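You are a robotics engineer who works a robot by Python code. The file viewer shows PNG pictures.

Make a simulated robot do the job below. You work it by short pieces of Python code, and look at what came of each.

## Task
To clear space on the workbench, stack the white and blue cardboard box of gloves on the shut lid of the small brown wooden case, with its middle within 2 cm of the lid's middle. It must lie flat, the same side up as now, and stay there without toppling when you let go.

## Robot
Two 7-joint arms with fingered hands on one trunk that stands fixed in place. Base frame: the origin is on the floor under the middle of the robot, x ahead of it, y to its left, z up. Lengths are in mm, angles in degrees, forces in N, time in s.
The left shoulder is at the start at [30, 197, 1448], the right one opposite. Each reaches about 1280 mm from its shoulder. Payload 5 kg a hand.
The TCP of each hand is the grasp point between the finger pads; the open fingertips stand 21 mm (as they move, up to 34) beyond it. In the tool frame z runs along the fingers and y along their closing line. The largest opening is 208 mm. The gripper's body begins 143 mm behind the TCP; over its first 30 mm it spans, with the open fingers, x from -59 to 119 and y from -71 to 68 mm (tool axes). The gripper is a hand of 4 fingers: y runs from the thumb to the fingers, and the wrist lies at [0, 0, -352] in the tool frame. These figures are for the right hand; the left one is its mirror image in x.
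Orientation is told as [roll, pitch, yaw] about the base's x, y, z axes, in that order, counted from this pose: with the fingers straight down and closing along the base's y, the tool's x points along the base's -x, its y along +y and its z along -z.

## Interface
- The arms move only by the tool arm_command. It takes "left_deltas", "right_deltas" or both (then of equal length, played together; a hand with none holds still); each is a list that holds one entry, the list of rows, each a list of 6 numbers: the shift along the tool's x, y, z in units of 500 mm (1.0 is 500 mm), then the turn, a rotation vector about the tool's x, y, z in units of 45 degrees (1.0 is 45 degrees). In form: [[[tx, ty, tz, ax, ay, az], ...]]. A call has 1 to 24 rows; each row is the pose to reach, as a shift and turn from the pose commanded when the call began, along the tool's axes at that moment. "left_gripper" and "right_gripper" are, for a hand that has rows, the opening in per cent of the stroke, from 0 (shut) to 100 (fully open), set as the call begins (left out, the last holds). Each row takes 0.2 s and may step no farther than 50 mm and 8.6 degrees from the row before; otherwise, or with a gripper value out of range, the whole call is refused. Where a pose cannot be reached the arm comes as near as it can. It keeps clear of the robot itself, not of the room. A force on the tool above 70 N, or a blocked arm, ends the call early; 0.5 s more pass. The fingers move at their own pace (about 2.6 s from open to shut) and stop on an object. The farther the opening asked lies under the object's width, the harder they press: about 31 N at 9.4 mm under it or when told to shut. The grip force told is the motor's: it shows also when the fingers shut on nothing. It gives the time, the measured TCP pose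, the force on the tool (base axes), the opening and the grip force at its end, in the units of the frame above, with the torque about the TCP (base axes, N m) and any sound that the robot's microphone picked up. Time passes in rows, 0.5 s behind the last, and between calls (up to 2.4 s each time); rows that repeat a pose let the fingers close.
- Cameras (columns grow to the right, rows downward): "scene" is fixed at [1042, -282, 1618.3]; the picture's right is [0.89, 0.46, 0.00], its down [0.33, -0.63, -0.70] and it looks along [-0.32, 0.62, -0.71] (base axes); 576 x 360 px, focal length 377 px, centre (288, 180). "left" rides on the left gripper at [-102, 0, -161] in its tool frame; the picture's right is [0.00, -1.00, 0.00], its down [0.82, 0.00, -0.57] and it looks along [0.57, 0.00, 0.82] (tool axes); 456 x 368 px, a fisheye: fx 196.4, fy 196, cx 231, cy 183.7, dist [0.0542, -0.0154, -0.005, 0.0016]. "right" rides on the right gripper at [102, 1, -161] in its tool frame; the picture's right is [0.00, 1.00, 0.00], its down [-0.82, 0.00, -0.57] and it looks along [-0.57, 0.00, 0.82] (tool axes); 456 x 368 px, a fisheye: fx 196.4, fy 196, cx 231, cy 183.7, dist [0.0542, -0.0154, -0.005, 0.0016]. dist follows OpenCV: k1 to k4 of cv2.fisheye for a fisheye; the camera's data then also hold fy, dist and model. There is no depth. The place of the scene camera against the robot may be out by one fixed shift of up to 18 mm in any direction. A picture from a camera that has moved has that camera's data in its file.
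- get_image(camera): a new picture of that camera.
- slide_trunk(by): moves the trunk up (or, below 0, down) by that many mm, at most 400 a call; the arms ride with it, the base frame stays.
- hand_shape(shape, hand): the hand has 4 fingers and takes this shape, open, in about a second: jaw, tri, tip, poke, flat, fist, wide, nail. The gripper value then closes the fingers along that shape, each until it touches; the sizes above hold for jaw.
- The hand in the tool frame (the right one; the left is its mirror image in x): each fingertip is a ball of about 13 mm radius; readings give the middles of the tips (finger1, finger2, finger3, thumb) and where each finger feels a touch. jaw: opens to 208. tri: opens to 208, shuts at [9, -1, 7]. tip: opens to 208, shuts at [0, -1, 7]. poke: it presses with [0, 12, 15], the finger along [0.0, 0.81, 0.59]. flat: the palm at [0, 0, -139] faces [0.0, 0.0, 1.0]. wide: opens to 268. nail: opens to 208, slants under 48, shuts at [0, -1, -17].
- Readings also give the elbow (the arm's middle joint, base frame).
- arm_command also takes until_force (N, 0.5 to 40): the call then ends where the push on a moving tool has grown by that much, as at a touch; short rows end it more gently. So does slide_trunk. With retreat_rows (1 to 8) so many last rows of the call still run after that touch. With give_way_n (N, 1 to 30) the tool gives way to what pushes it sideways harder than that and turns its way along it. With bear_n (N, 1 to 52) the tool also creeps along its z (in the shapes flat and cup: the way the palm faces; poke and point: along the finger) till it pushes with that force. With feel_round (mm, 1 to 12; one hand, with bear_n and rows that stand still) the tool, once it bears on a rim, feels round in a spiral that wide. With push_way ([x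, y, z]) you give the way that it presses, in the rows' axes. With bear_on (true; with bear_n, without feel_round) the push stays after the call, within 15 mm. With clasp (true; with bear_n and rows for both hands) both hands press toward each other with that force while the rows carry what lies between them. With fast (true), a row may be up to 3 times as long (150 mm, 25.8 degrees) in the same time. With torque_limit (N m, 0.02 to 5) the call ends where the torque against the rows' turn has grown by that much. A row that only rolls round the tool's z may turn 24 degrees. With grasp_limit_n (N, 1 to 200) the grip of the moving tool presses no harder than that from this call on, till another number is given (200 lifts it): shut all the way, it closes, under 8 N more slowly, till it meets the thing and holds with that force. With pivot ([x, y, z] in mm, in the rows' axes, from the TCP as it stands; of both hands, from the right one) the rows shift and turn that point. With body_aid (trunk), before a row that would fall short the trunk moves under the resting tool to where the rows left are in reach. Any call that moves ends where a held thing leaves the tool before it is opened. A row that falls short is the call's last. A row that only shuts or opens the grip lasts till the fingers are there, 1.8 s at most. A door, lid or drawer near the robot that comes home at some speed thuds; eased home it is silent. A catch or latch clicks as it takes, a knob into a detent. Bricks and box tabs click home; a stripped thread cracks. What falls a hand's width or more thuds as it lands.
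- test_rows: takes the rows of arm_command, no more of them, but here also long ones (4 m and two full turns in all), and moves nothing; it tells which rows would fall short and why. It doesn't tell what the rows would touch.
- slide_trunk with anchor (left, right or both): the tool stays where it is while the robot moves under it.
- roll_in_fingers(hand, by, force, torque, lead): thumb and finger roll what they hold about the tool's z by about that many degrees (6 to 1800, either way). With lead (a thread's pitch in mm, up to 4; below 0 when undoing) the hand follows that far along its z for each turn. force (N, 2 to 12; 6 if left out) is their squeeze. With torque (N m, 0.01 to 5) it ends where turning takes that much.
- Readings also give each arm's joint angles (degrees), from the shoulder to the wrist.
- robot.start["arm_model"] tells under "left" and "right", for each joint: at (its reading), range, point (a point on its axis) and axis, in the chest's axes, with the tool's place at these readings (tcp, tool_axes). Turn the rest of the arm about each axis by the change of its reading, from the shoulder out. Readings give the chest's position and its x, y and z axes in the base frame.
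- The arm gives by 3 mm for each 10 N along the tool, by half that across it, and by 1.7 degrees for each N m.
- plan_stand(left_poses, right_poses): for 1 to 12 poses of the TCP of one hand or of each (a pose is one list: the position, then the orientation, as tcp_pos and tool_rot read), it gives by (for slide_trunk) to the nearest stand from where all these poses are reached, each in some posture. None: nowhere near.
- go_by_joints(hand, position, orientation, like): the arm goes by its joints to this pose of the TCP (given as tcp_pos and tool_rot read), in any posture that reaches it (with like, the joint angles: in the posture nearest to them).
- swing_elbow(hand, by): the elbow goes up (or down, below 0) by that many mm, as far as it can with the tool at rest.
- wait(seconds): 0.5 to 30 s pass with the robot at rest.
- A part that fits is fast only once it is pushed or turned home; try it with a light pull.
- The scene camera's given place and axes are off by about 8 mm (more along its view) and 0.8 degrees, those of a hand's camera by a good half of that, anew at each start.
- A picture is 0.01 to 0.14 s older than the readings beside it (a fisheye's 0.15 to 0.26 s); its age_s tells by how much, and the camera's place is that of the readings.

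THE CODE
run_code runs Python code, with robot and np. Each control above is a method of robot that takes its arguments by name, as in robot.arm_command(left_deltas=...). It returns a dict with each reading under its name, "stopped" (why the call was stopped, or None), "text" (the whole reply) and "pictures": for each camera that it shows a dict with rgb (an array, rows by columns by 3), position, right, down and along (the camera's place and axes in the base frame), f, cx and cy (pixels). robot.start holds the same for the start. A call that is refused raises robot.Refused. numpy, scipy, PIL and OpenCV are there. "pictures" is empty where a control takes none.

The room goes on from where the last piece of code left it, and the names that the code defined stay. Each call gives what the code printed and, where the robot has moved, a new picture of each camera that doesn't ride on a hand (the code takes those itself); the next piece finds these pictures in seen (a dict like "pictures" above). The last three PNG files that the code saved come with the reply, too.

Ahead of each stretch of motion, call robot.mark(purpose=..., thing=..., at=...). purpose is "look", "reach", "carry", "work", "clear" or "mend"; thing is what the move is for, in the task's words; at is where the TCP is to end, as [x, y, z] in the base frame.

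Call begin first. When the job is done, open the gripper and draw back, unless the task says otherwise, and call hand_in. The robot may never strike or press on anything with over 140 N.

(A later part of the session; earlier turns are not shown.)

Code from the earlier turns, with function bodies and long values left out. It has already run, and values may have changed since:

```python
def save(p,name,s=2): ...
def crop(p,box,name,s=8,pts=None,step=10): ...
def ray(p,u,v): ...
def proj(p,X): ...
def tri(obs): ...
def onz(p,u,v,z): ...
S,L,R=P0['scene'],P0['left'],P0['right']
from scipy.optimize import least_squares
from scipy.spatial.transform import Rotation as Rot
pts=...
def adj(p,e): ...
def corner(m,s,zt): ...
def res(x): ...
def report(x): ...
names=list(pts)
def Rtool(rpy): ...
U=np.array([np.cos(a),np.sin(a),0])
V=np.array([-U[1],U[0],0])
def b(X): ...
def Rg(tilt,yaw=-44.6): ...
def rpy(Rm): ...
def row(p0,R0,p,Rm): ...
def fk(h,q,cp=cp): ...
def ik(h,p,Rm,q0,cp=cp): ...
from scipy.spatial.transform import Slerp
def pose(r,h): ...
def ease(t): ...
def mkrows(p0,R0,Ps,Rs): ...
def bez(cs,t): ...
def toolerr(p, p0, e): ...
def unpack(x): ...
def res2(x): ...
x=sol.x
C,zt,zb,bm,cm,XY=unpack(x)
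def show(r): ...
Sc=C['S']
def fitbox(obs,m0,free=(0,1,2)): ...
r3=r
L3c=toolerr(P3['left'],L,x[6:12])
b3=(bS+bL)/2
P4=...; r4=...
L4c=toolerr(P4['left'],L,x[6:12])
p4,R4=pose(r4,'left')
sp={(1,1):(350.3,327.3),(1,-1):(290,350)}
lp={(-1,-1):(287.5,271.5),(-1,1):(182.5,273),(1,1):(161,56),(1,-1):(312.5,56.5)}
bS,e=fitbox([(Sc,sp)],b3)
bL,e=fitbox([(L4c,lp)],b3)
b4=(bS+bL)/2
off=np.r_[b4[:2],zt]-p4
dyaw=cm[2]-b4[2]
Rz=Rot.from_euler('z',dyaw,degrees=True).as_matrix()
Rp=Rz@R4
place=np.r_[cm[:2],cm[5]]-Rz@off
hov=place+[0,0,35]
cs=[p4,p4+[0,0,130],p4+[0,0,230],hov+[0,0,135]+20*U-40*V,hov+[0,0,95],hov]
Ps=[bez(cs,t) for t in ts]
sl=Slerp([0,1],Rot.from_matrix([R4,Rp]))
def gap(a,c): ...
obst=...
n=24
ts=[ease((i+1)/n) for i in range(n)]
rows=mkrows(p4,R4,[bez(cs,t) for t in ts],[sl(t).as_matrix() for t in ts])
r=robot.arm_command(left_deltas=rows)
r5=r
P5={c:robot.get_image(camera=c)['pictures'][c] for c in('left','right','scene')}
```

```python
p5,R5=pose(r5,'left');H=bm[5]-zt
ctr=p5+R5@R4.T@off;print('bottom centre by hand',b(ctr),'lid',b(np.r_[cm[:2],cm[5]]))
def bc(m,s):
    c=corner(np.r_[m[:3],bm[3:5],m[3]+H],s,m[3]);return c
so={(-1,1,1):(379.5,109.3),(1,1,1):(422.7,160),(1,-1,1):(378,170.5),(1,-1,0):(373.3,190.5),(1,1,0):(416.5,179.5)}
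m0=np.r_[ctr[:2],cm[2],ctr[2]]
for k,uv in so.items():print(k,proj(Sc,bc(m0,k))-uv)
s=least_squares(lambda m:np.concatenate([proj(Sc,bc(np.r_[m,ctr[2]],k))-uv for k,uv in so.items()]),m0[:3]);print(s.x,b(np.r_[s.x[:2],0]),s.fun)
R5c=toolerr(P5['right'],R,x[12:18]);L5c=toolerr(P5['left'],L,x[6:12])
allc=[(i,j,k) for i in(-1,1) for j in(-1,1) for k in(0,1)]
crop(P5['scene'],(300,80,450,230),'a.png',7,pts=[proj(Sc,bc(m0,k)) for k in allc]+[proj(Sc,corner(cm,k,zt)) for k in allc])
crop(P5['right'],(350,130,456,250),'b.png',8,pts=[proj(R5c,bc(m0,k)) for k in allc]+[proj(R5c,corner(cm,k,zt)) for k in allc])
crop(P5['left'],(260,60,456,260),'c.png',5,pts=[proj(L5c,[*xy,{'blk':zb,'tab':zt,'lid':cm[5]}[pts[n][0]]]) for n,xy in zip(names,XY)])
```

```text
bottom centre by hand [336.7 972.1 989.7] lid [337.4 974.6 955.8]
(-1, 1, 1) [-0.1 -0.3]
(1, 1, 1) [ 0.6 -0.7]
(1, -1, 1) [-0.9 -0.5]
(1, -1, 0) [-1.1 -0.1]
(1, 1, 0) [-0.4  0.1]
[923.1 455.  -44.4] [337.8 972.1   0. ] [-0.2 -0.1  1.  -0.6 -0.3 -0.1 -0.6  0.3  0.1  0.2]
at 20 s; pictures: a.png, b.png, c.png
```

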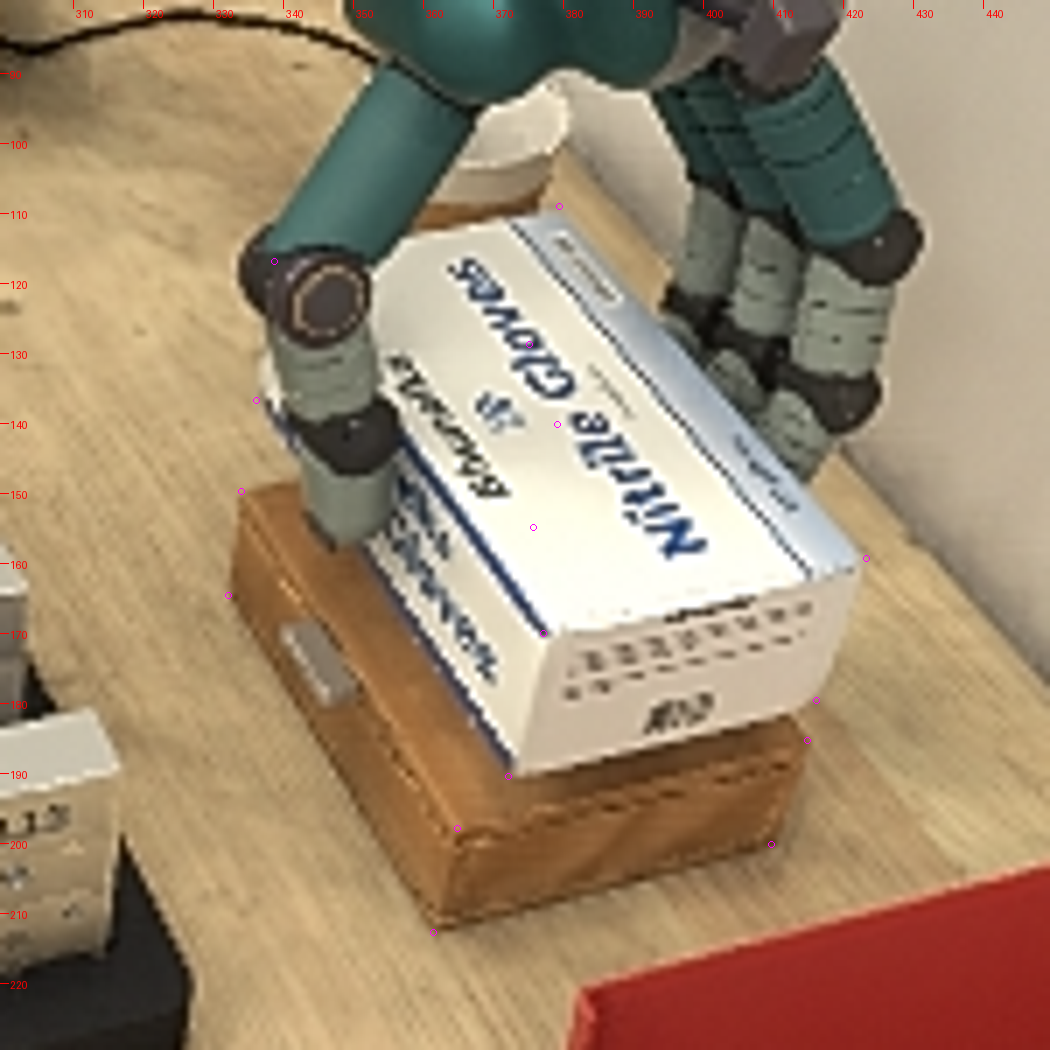

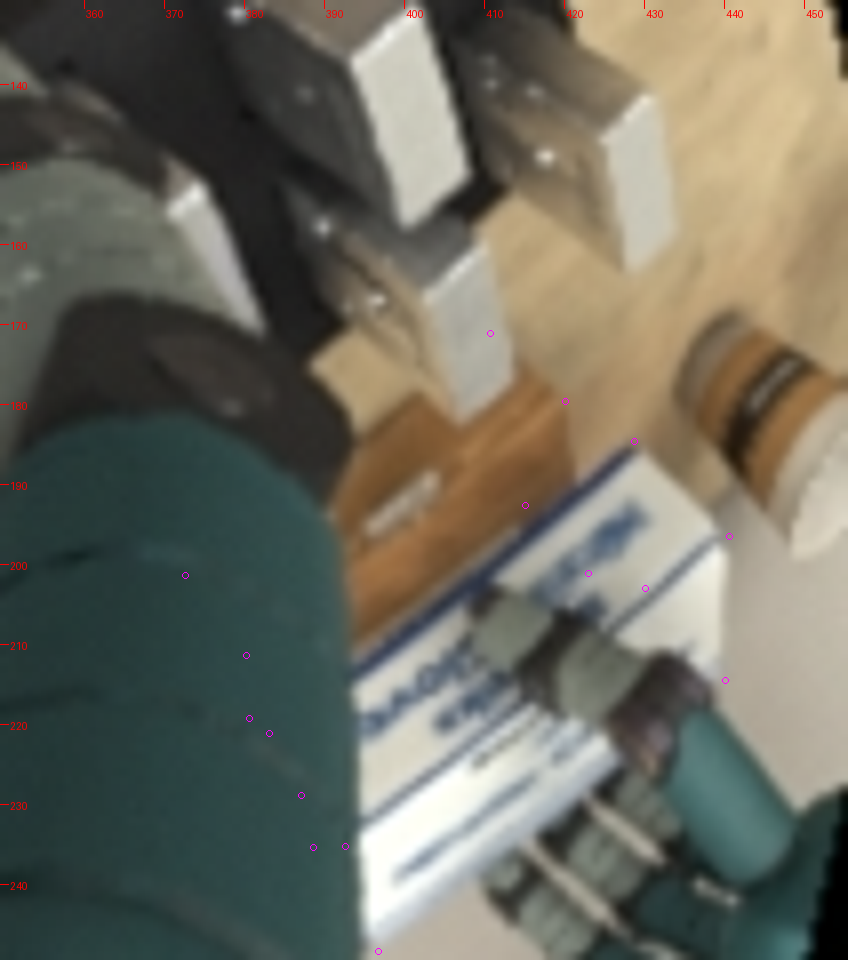

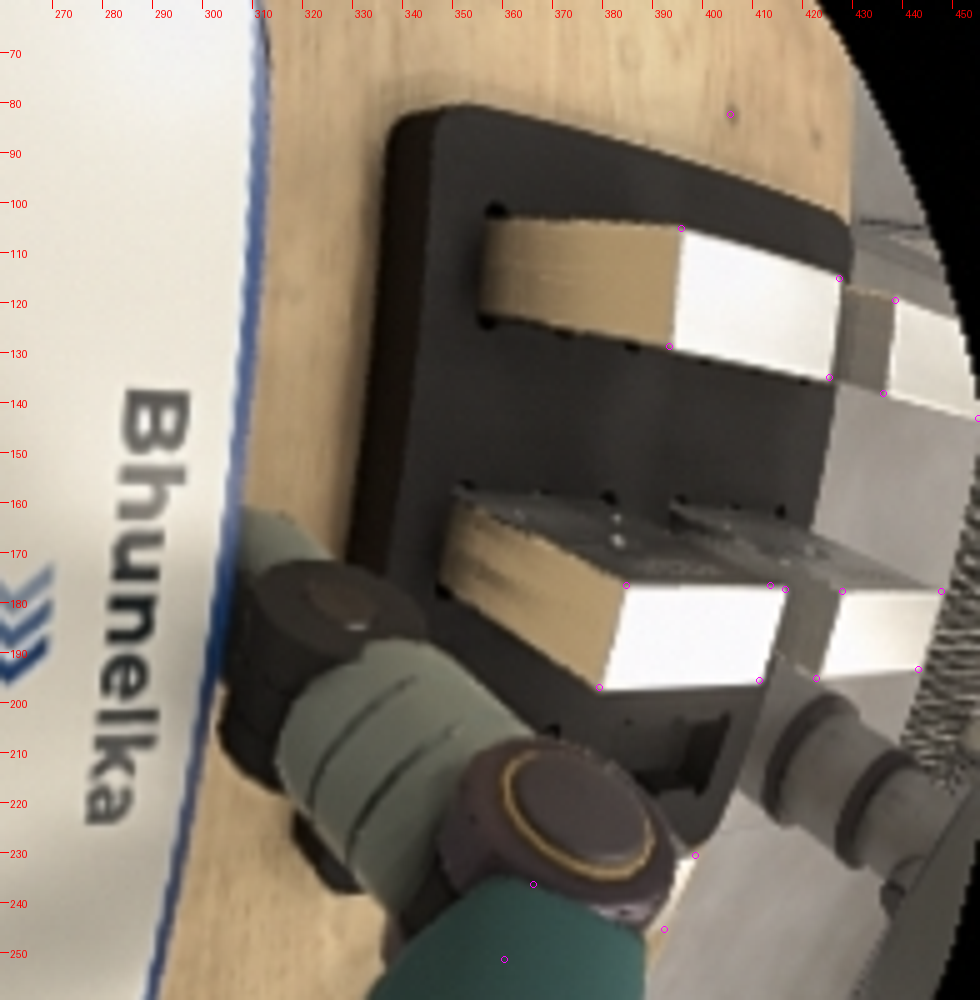

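```python
d=np.array([0,0,0.])+2.5*V
Ps=[p5+d*min(1,(i+1)/4)+[0,0,-z] for i,z in enumerate([5,10,15,20,25,29,32,34,36,38,40,42])]
rows=mkrows(p5,R5,Ps,[R5]*len(Ps))
robot.mark(purpose='carry',thing='white and blue cardboard box of gloves',at=[float(v) for v in place])
r=robot.arm_command(left_deltas=rows,until_force=4);show(r);r6=r
P6={c:robot.get_image(camera=c)['pictures'][c] for c in('left','right','scene')}
m1=np.r_[cm[:3],cm[5]]
crop(P6['scene'],(300,80,450,230),'a.png',7,pts=[proj(Sc,bc(m1,k)) for k in allc])
```

```text
n 12 max step 5.038911092686598 0.0
stopped in row 11 (left hand): the force on the tool changed by as much as was asked; the commanded pose now lies on the row's line, as far along as the tool got
clock: 22.6
left_tcp_pos: [928.2, 465.1, 999.6]
left_tool_rot: [0.0, -13.8, -44.9]
left_wrist_force: [-0.6, -0.3, -3.8]
left_ft_torque: [0.03, 0.0, 0.03]
left_grip_width: 113.5
left_grip_force: 21.7
left_shape: jaw
left_fingertips: [[-37.2, 64.9, 7.9], [0.1, 65.3, 8.0], [37.6, 65.1, 8.0], [0.2, -77.1, 5.8]]
left_touch: [[-36.6, 56.3, 8.1], [-0.5, 55.0, 7.7], [37.2, 55.4, 8.8], [0.2, -65.3, 6.4]]
left_joint angles: [24.4, 71.0, 7.0, 37.4, -14.0, 59.2, 26.3]
left_elbow: [456.0, 413.0, 1490.8]
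left joints allow a turn about the tool's z of: [210.0, -160.0]
stopped in row 11 (left hand): the force on the tool changed by as much as was asked; the commanded pose now lies on the row's line, as far along as the tool got
at 23 s; pictures: scene, a.png
```

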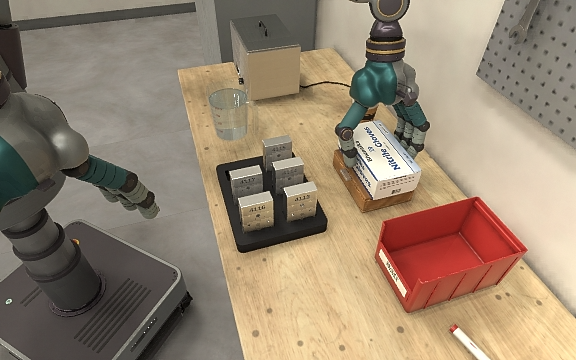

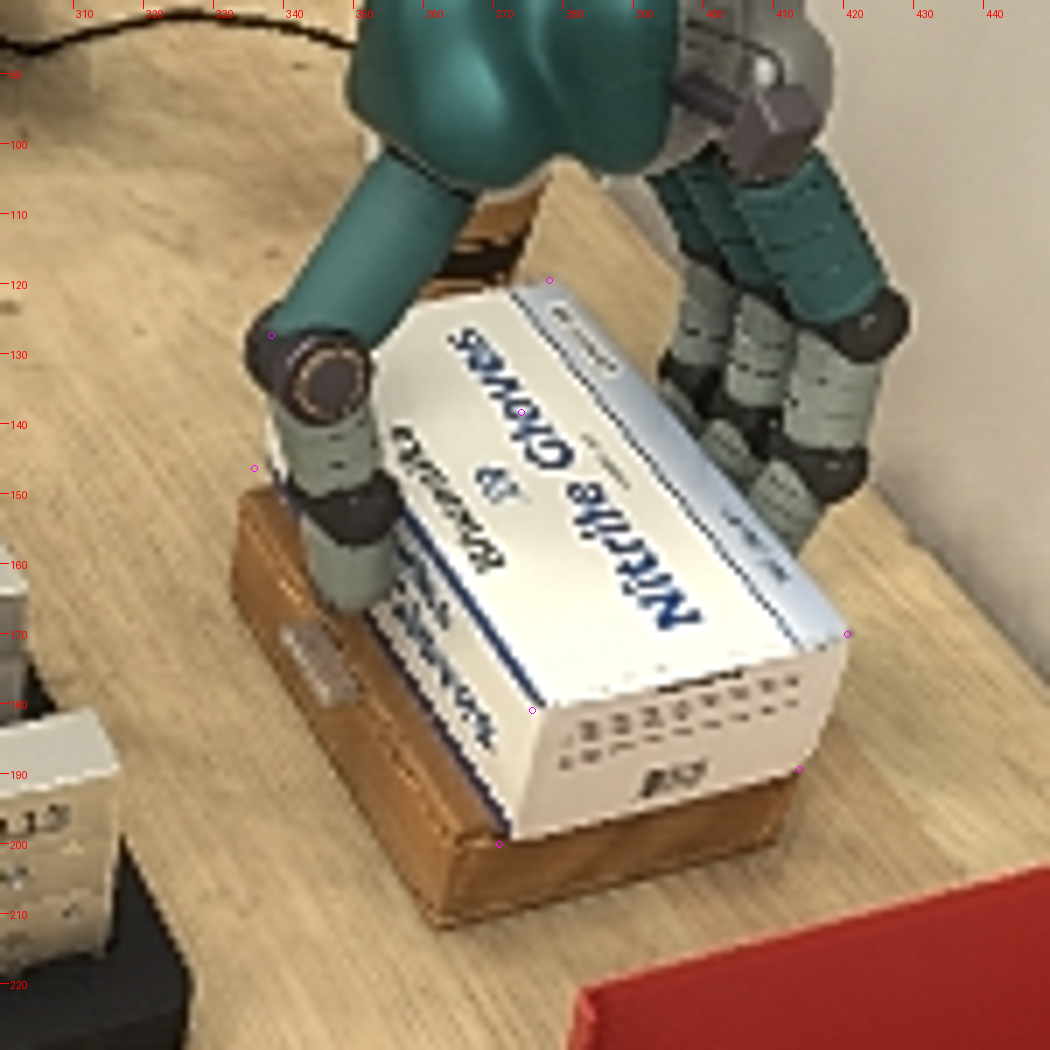

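```python
p6,R6=pose(r6,'left');away=np.array([820.,420,1190])
robot.mark(purpose='clear',thing='white and blue cardboard box of gloves',at=[float(v) for v in away])
r=robot.arm_command(left_deltas=mkrows(p6,R6,[p6-[0,0,1.0]]*3,[R6]*3),left_gripper=78);show(r)
if r['left_grip_width']>150 and np.linalg.norm(r['left_wrist_force'])<3:
    p7,R7=pose(r,'left');n=11;ts=[ease((i+1)/n) for i in range(n)]
    Ps=[bez([p7,p7+[0,0,90],p7+[0,0,170],away],t) for t in ts]
    r=robot.arm_command(left_deltas=mkrows(p7,R7,Ps,[R7]*n));show(r)
P7={c:robot.get_image(camera=c)['pictures'][c] for c in('left','right','scene')}
crop(P7['scene'],(300,80,450,230),'a.png',7,pts=[proj(Sc,bc(m1,k)) for k in allc]+[proj(Sc,corner(cm,k,zt)) for k in allc])
save(P7['left'],'b.png',3)
```

```text
n 3 max step 1.0 0.0
None
clock: 23.6
left_tcp_pos: [927.7, 463.4, 997.1]
left_tool_rot: [-0.2, -13.9, -44.9]
left_wrist_force: [-0.6, 0.6, 0.1]
left_mean force: [0.4, 0.27, 0.67]
left_ft_torque: [-0.01, -0.03, 0.0]
left_grip_width: 128.1
left_grip_force: 0.1
left_shape: jaw
left_fingertips: [[-37.4, 76.1, 9.2], [-0.2, 75.9, 9.2], [37.2, 76.8, 10.2], [0.1, -84.4, 6.4]]
left_joint angles: [24.5, 71.1, 7.1, 37.2, -13.9, 59.2, 26.2]
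left_elbow: [457.2, 415.3, 1489.1]
left joints allow a turn about the tool's z of: [210.0, -160.0]
at 24 s; pictures: scene, a.png, b.png
```

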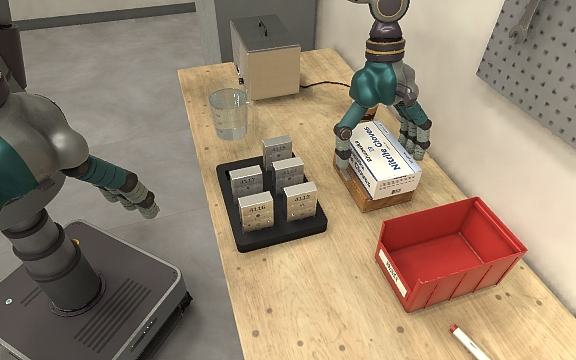

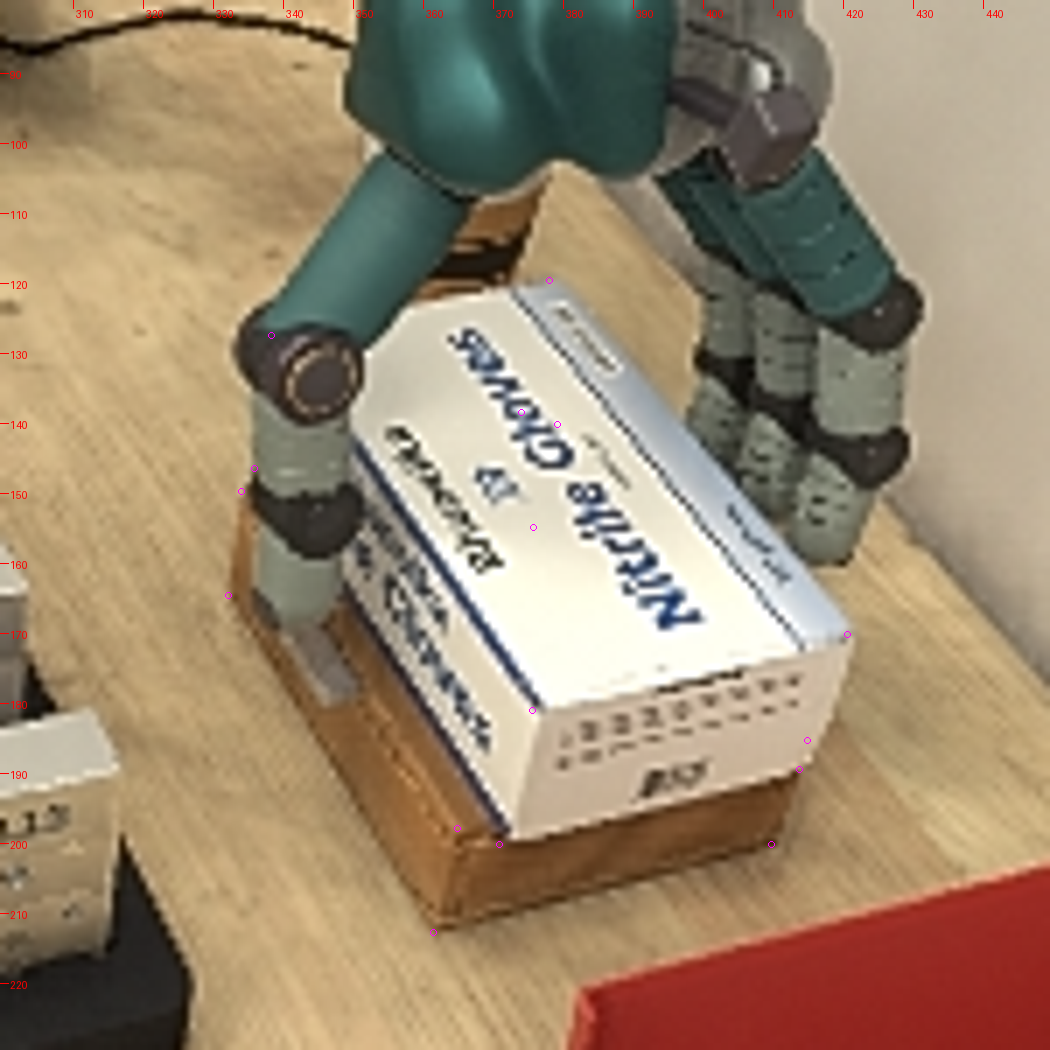

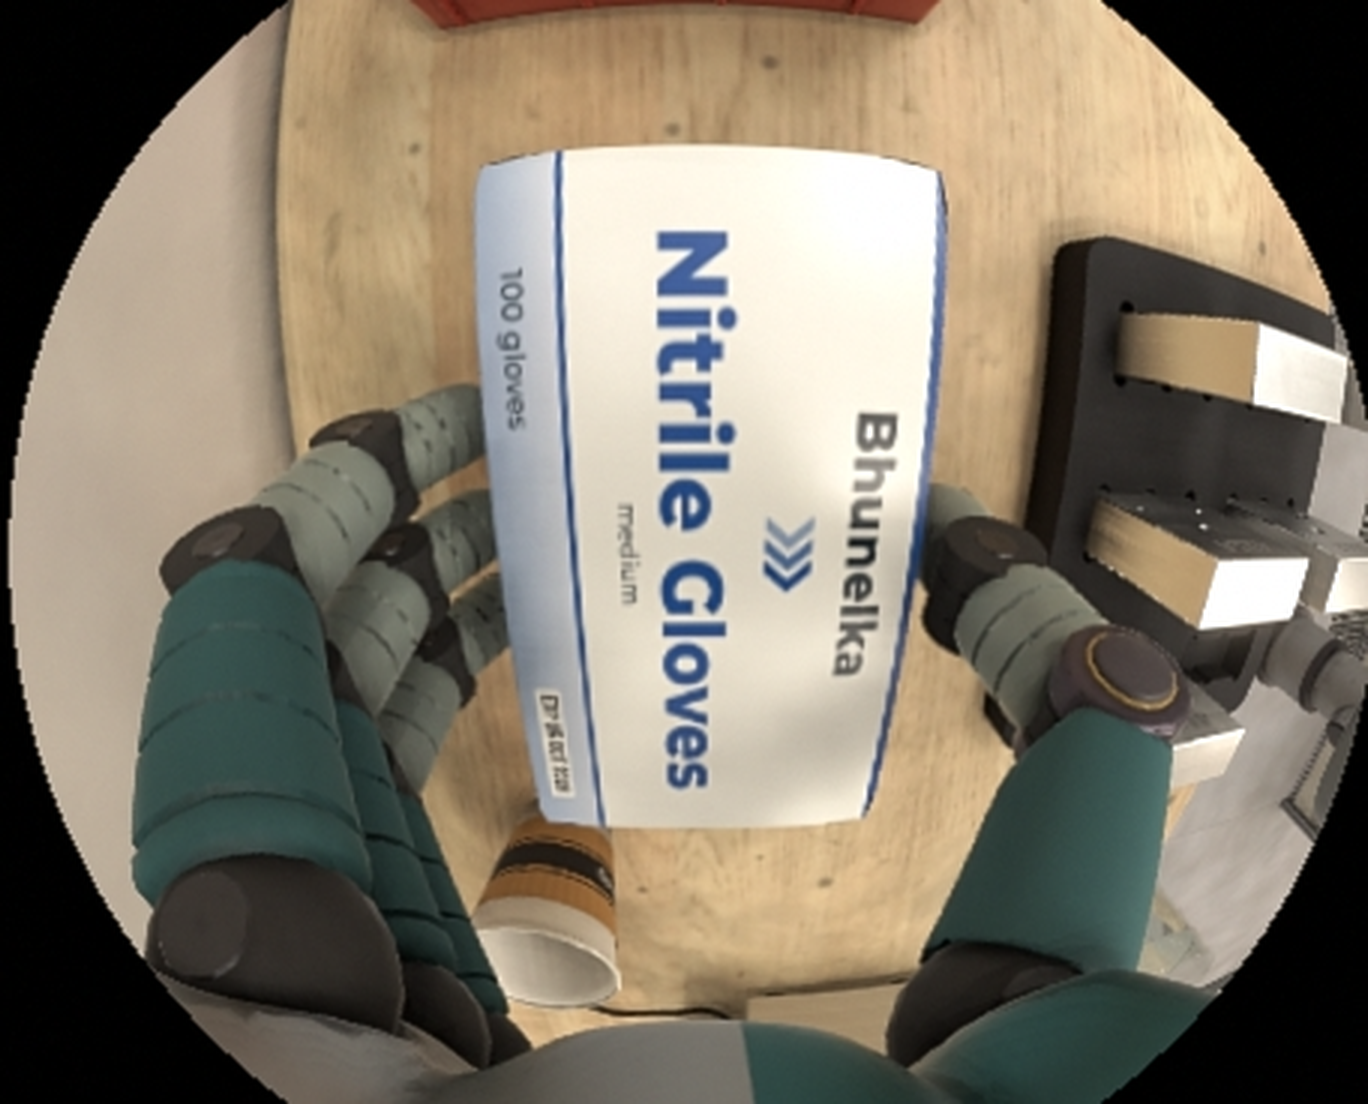

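```python
p7,R7=pose(r,'left');n=11;ts=[ease((i+1)/n) for i in range(n)]
Ps=[bez([p7,p7+[0,0,90],p7+[0,0,170],away],t) for t in ts]
robot.mark(purpose='clear',thing='white and blue cardboard box of gloves',at=[float(v) for v in away])
r=robot.arm_command(left_deltas=mkrows(p7,R7,Ps,[R7]*n));show(r)
P8={c:robot.get_image(camera=c)['pictures'][c] for c in('left','right','scene')}
crop(P8['scene'],(300,80,450,230),'a.png',7,pts=[proj(Sc,bc(m1,k)) for k in allc]+[proj(Sc,corner(cm,k,zt)) for k in allc])
L8c=toolerr(P8['left'],L,x[6:12])
crop(P8['left'],(90,20,300,230),'b.png',5,pts=[proj(L8c,bc(m1,k)) for k in allc]+[proj(L8c,corner(cm,k,zt)) for k in allc])
```

```text
n 11 max step 30.725330971198566 0.0
None
clock: 26.8
left_tcp_pos: [820.2, 420.3, 1189.9]
left_tool_rot: [0.2, -14.0, -44.8]
left_wrist_force: [0.6, 0.2, 0.3]
left_ft_torque: [-0.02, 0.04, -0.06]
left_grip_width: 162.8
left_grip_force: 0.1
left_shape: jaw
left_fingertips: [[-37.4, 94.1, 8.7], [-0.3, 94.4, 9.0], [36.2, 94.2, 9.3], [0.3, -98.0, 5.7]]
left_joint angles: [21.2, 40.5, 5.5, 75.6, -12.9, 51.8, 32.8]
left_elbow: [351.7, 425.1, 1718.7]
left joints allow a turn about the tool's z of: [230.0, -180.0]
at 27 s; pictures: scene, a.png, b.png
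```

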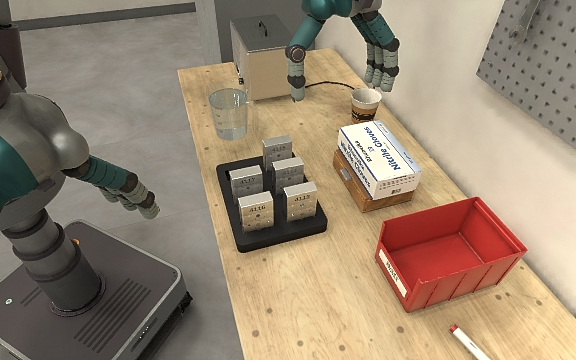

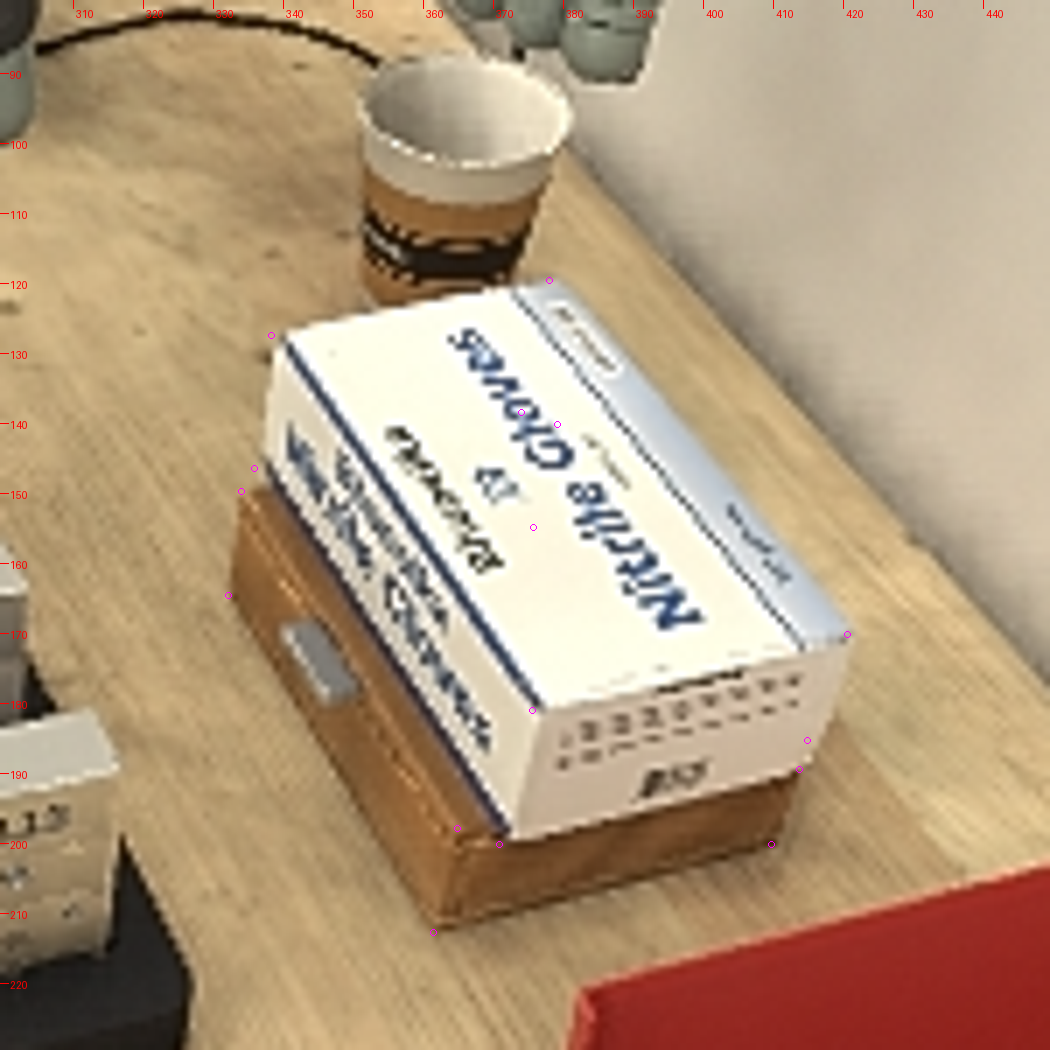

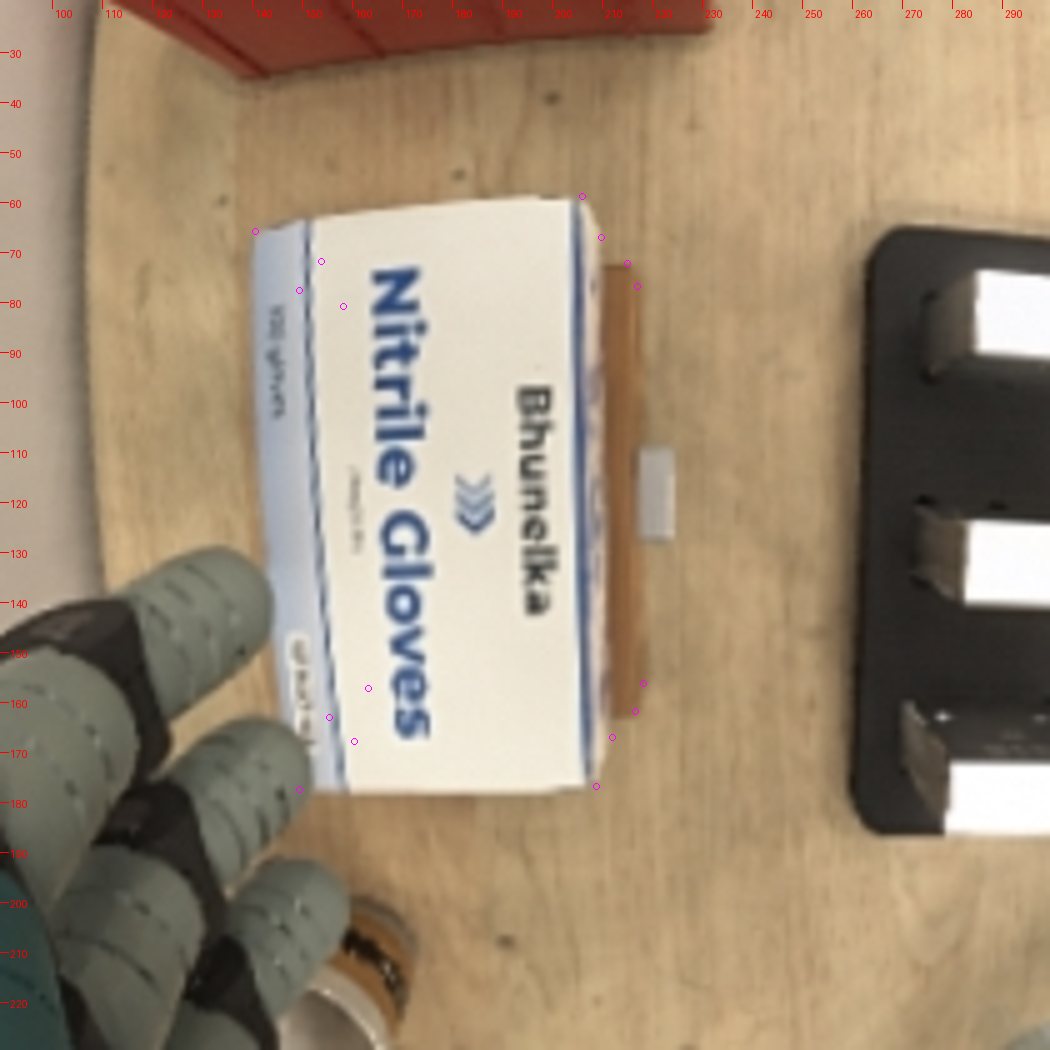

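Request:
hand_in()

```text
Handed in.
```

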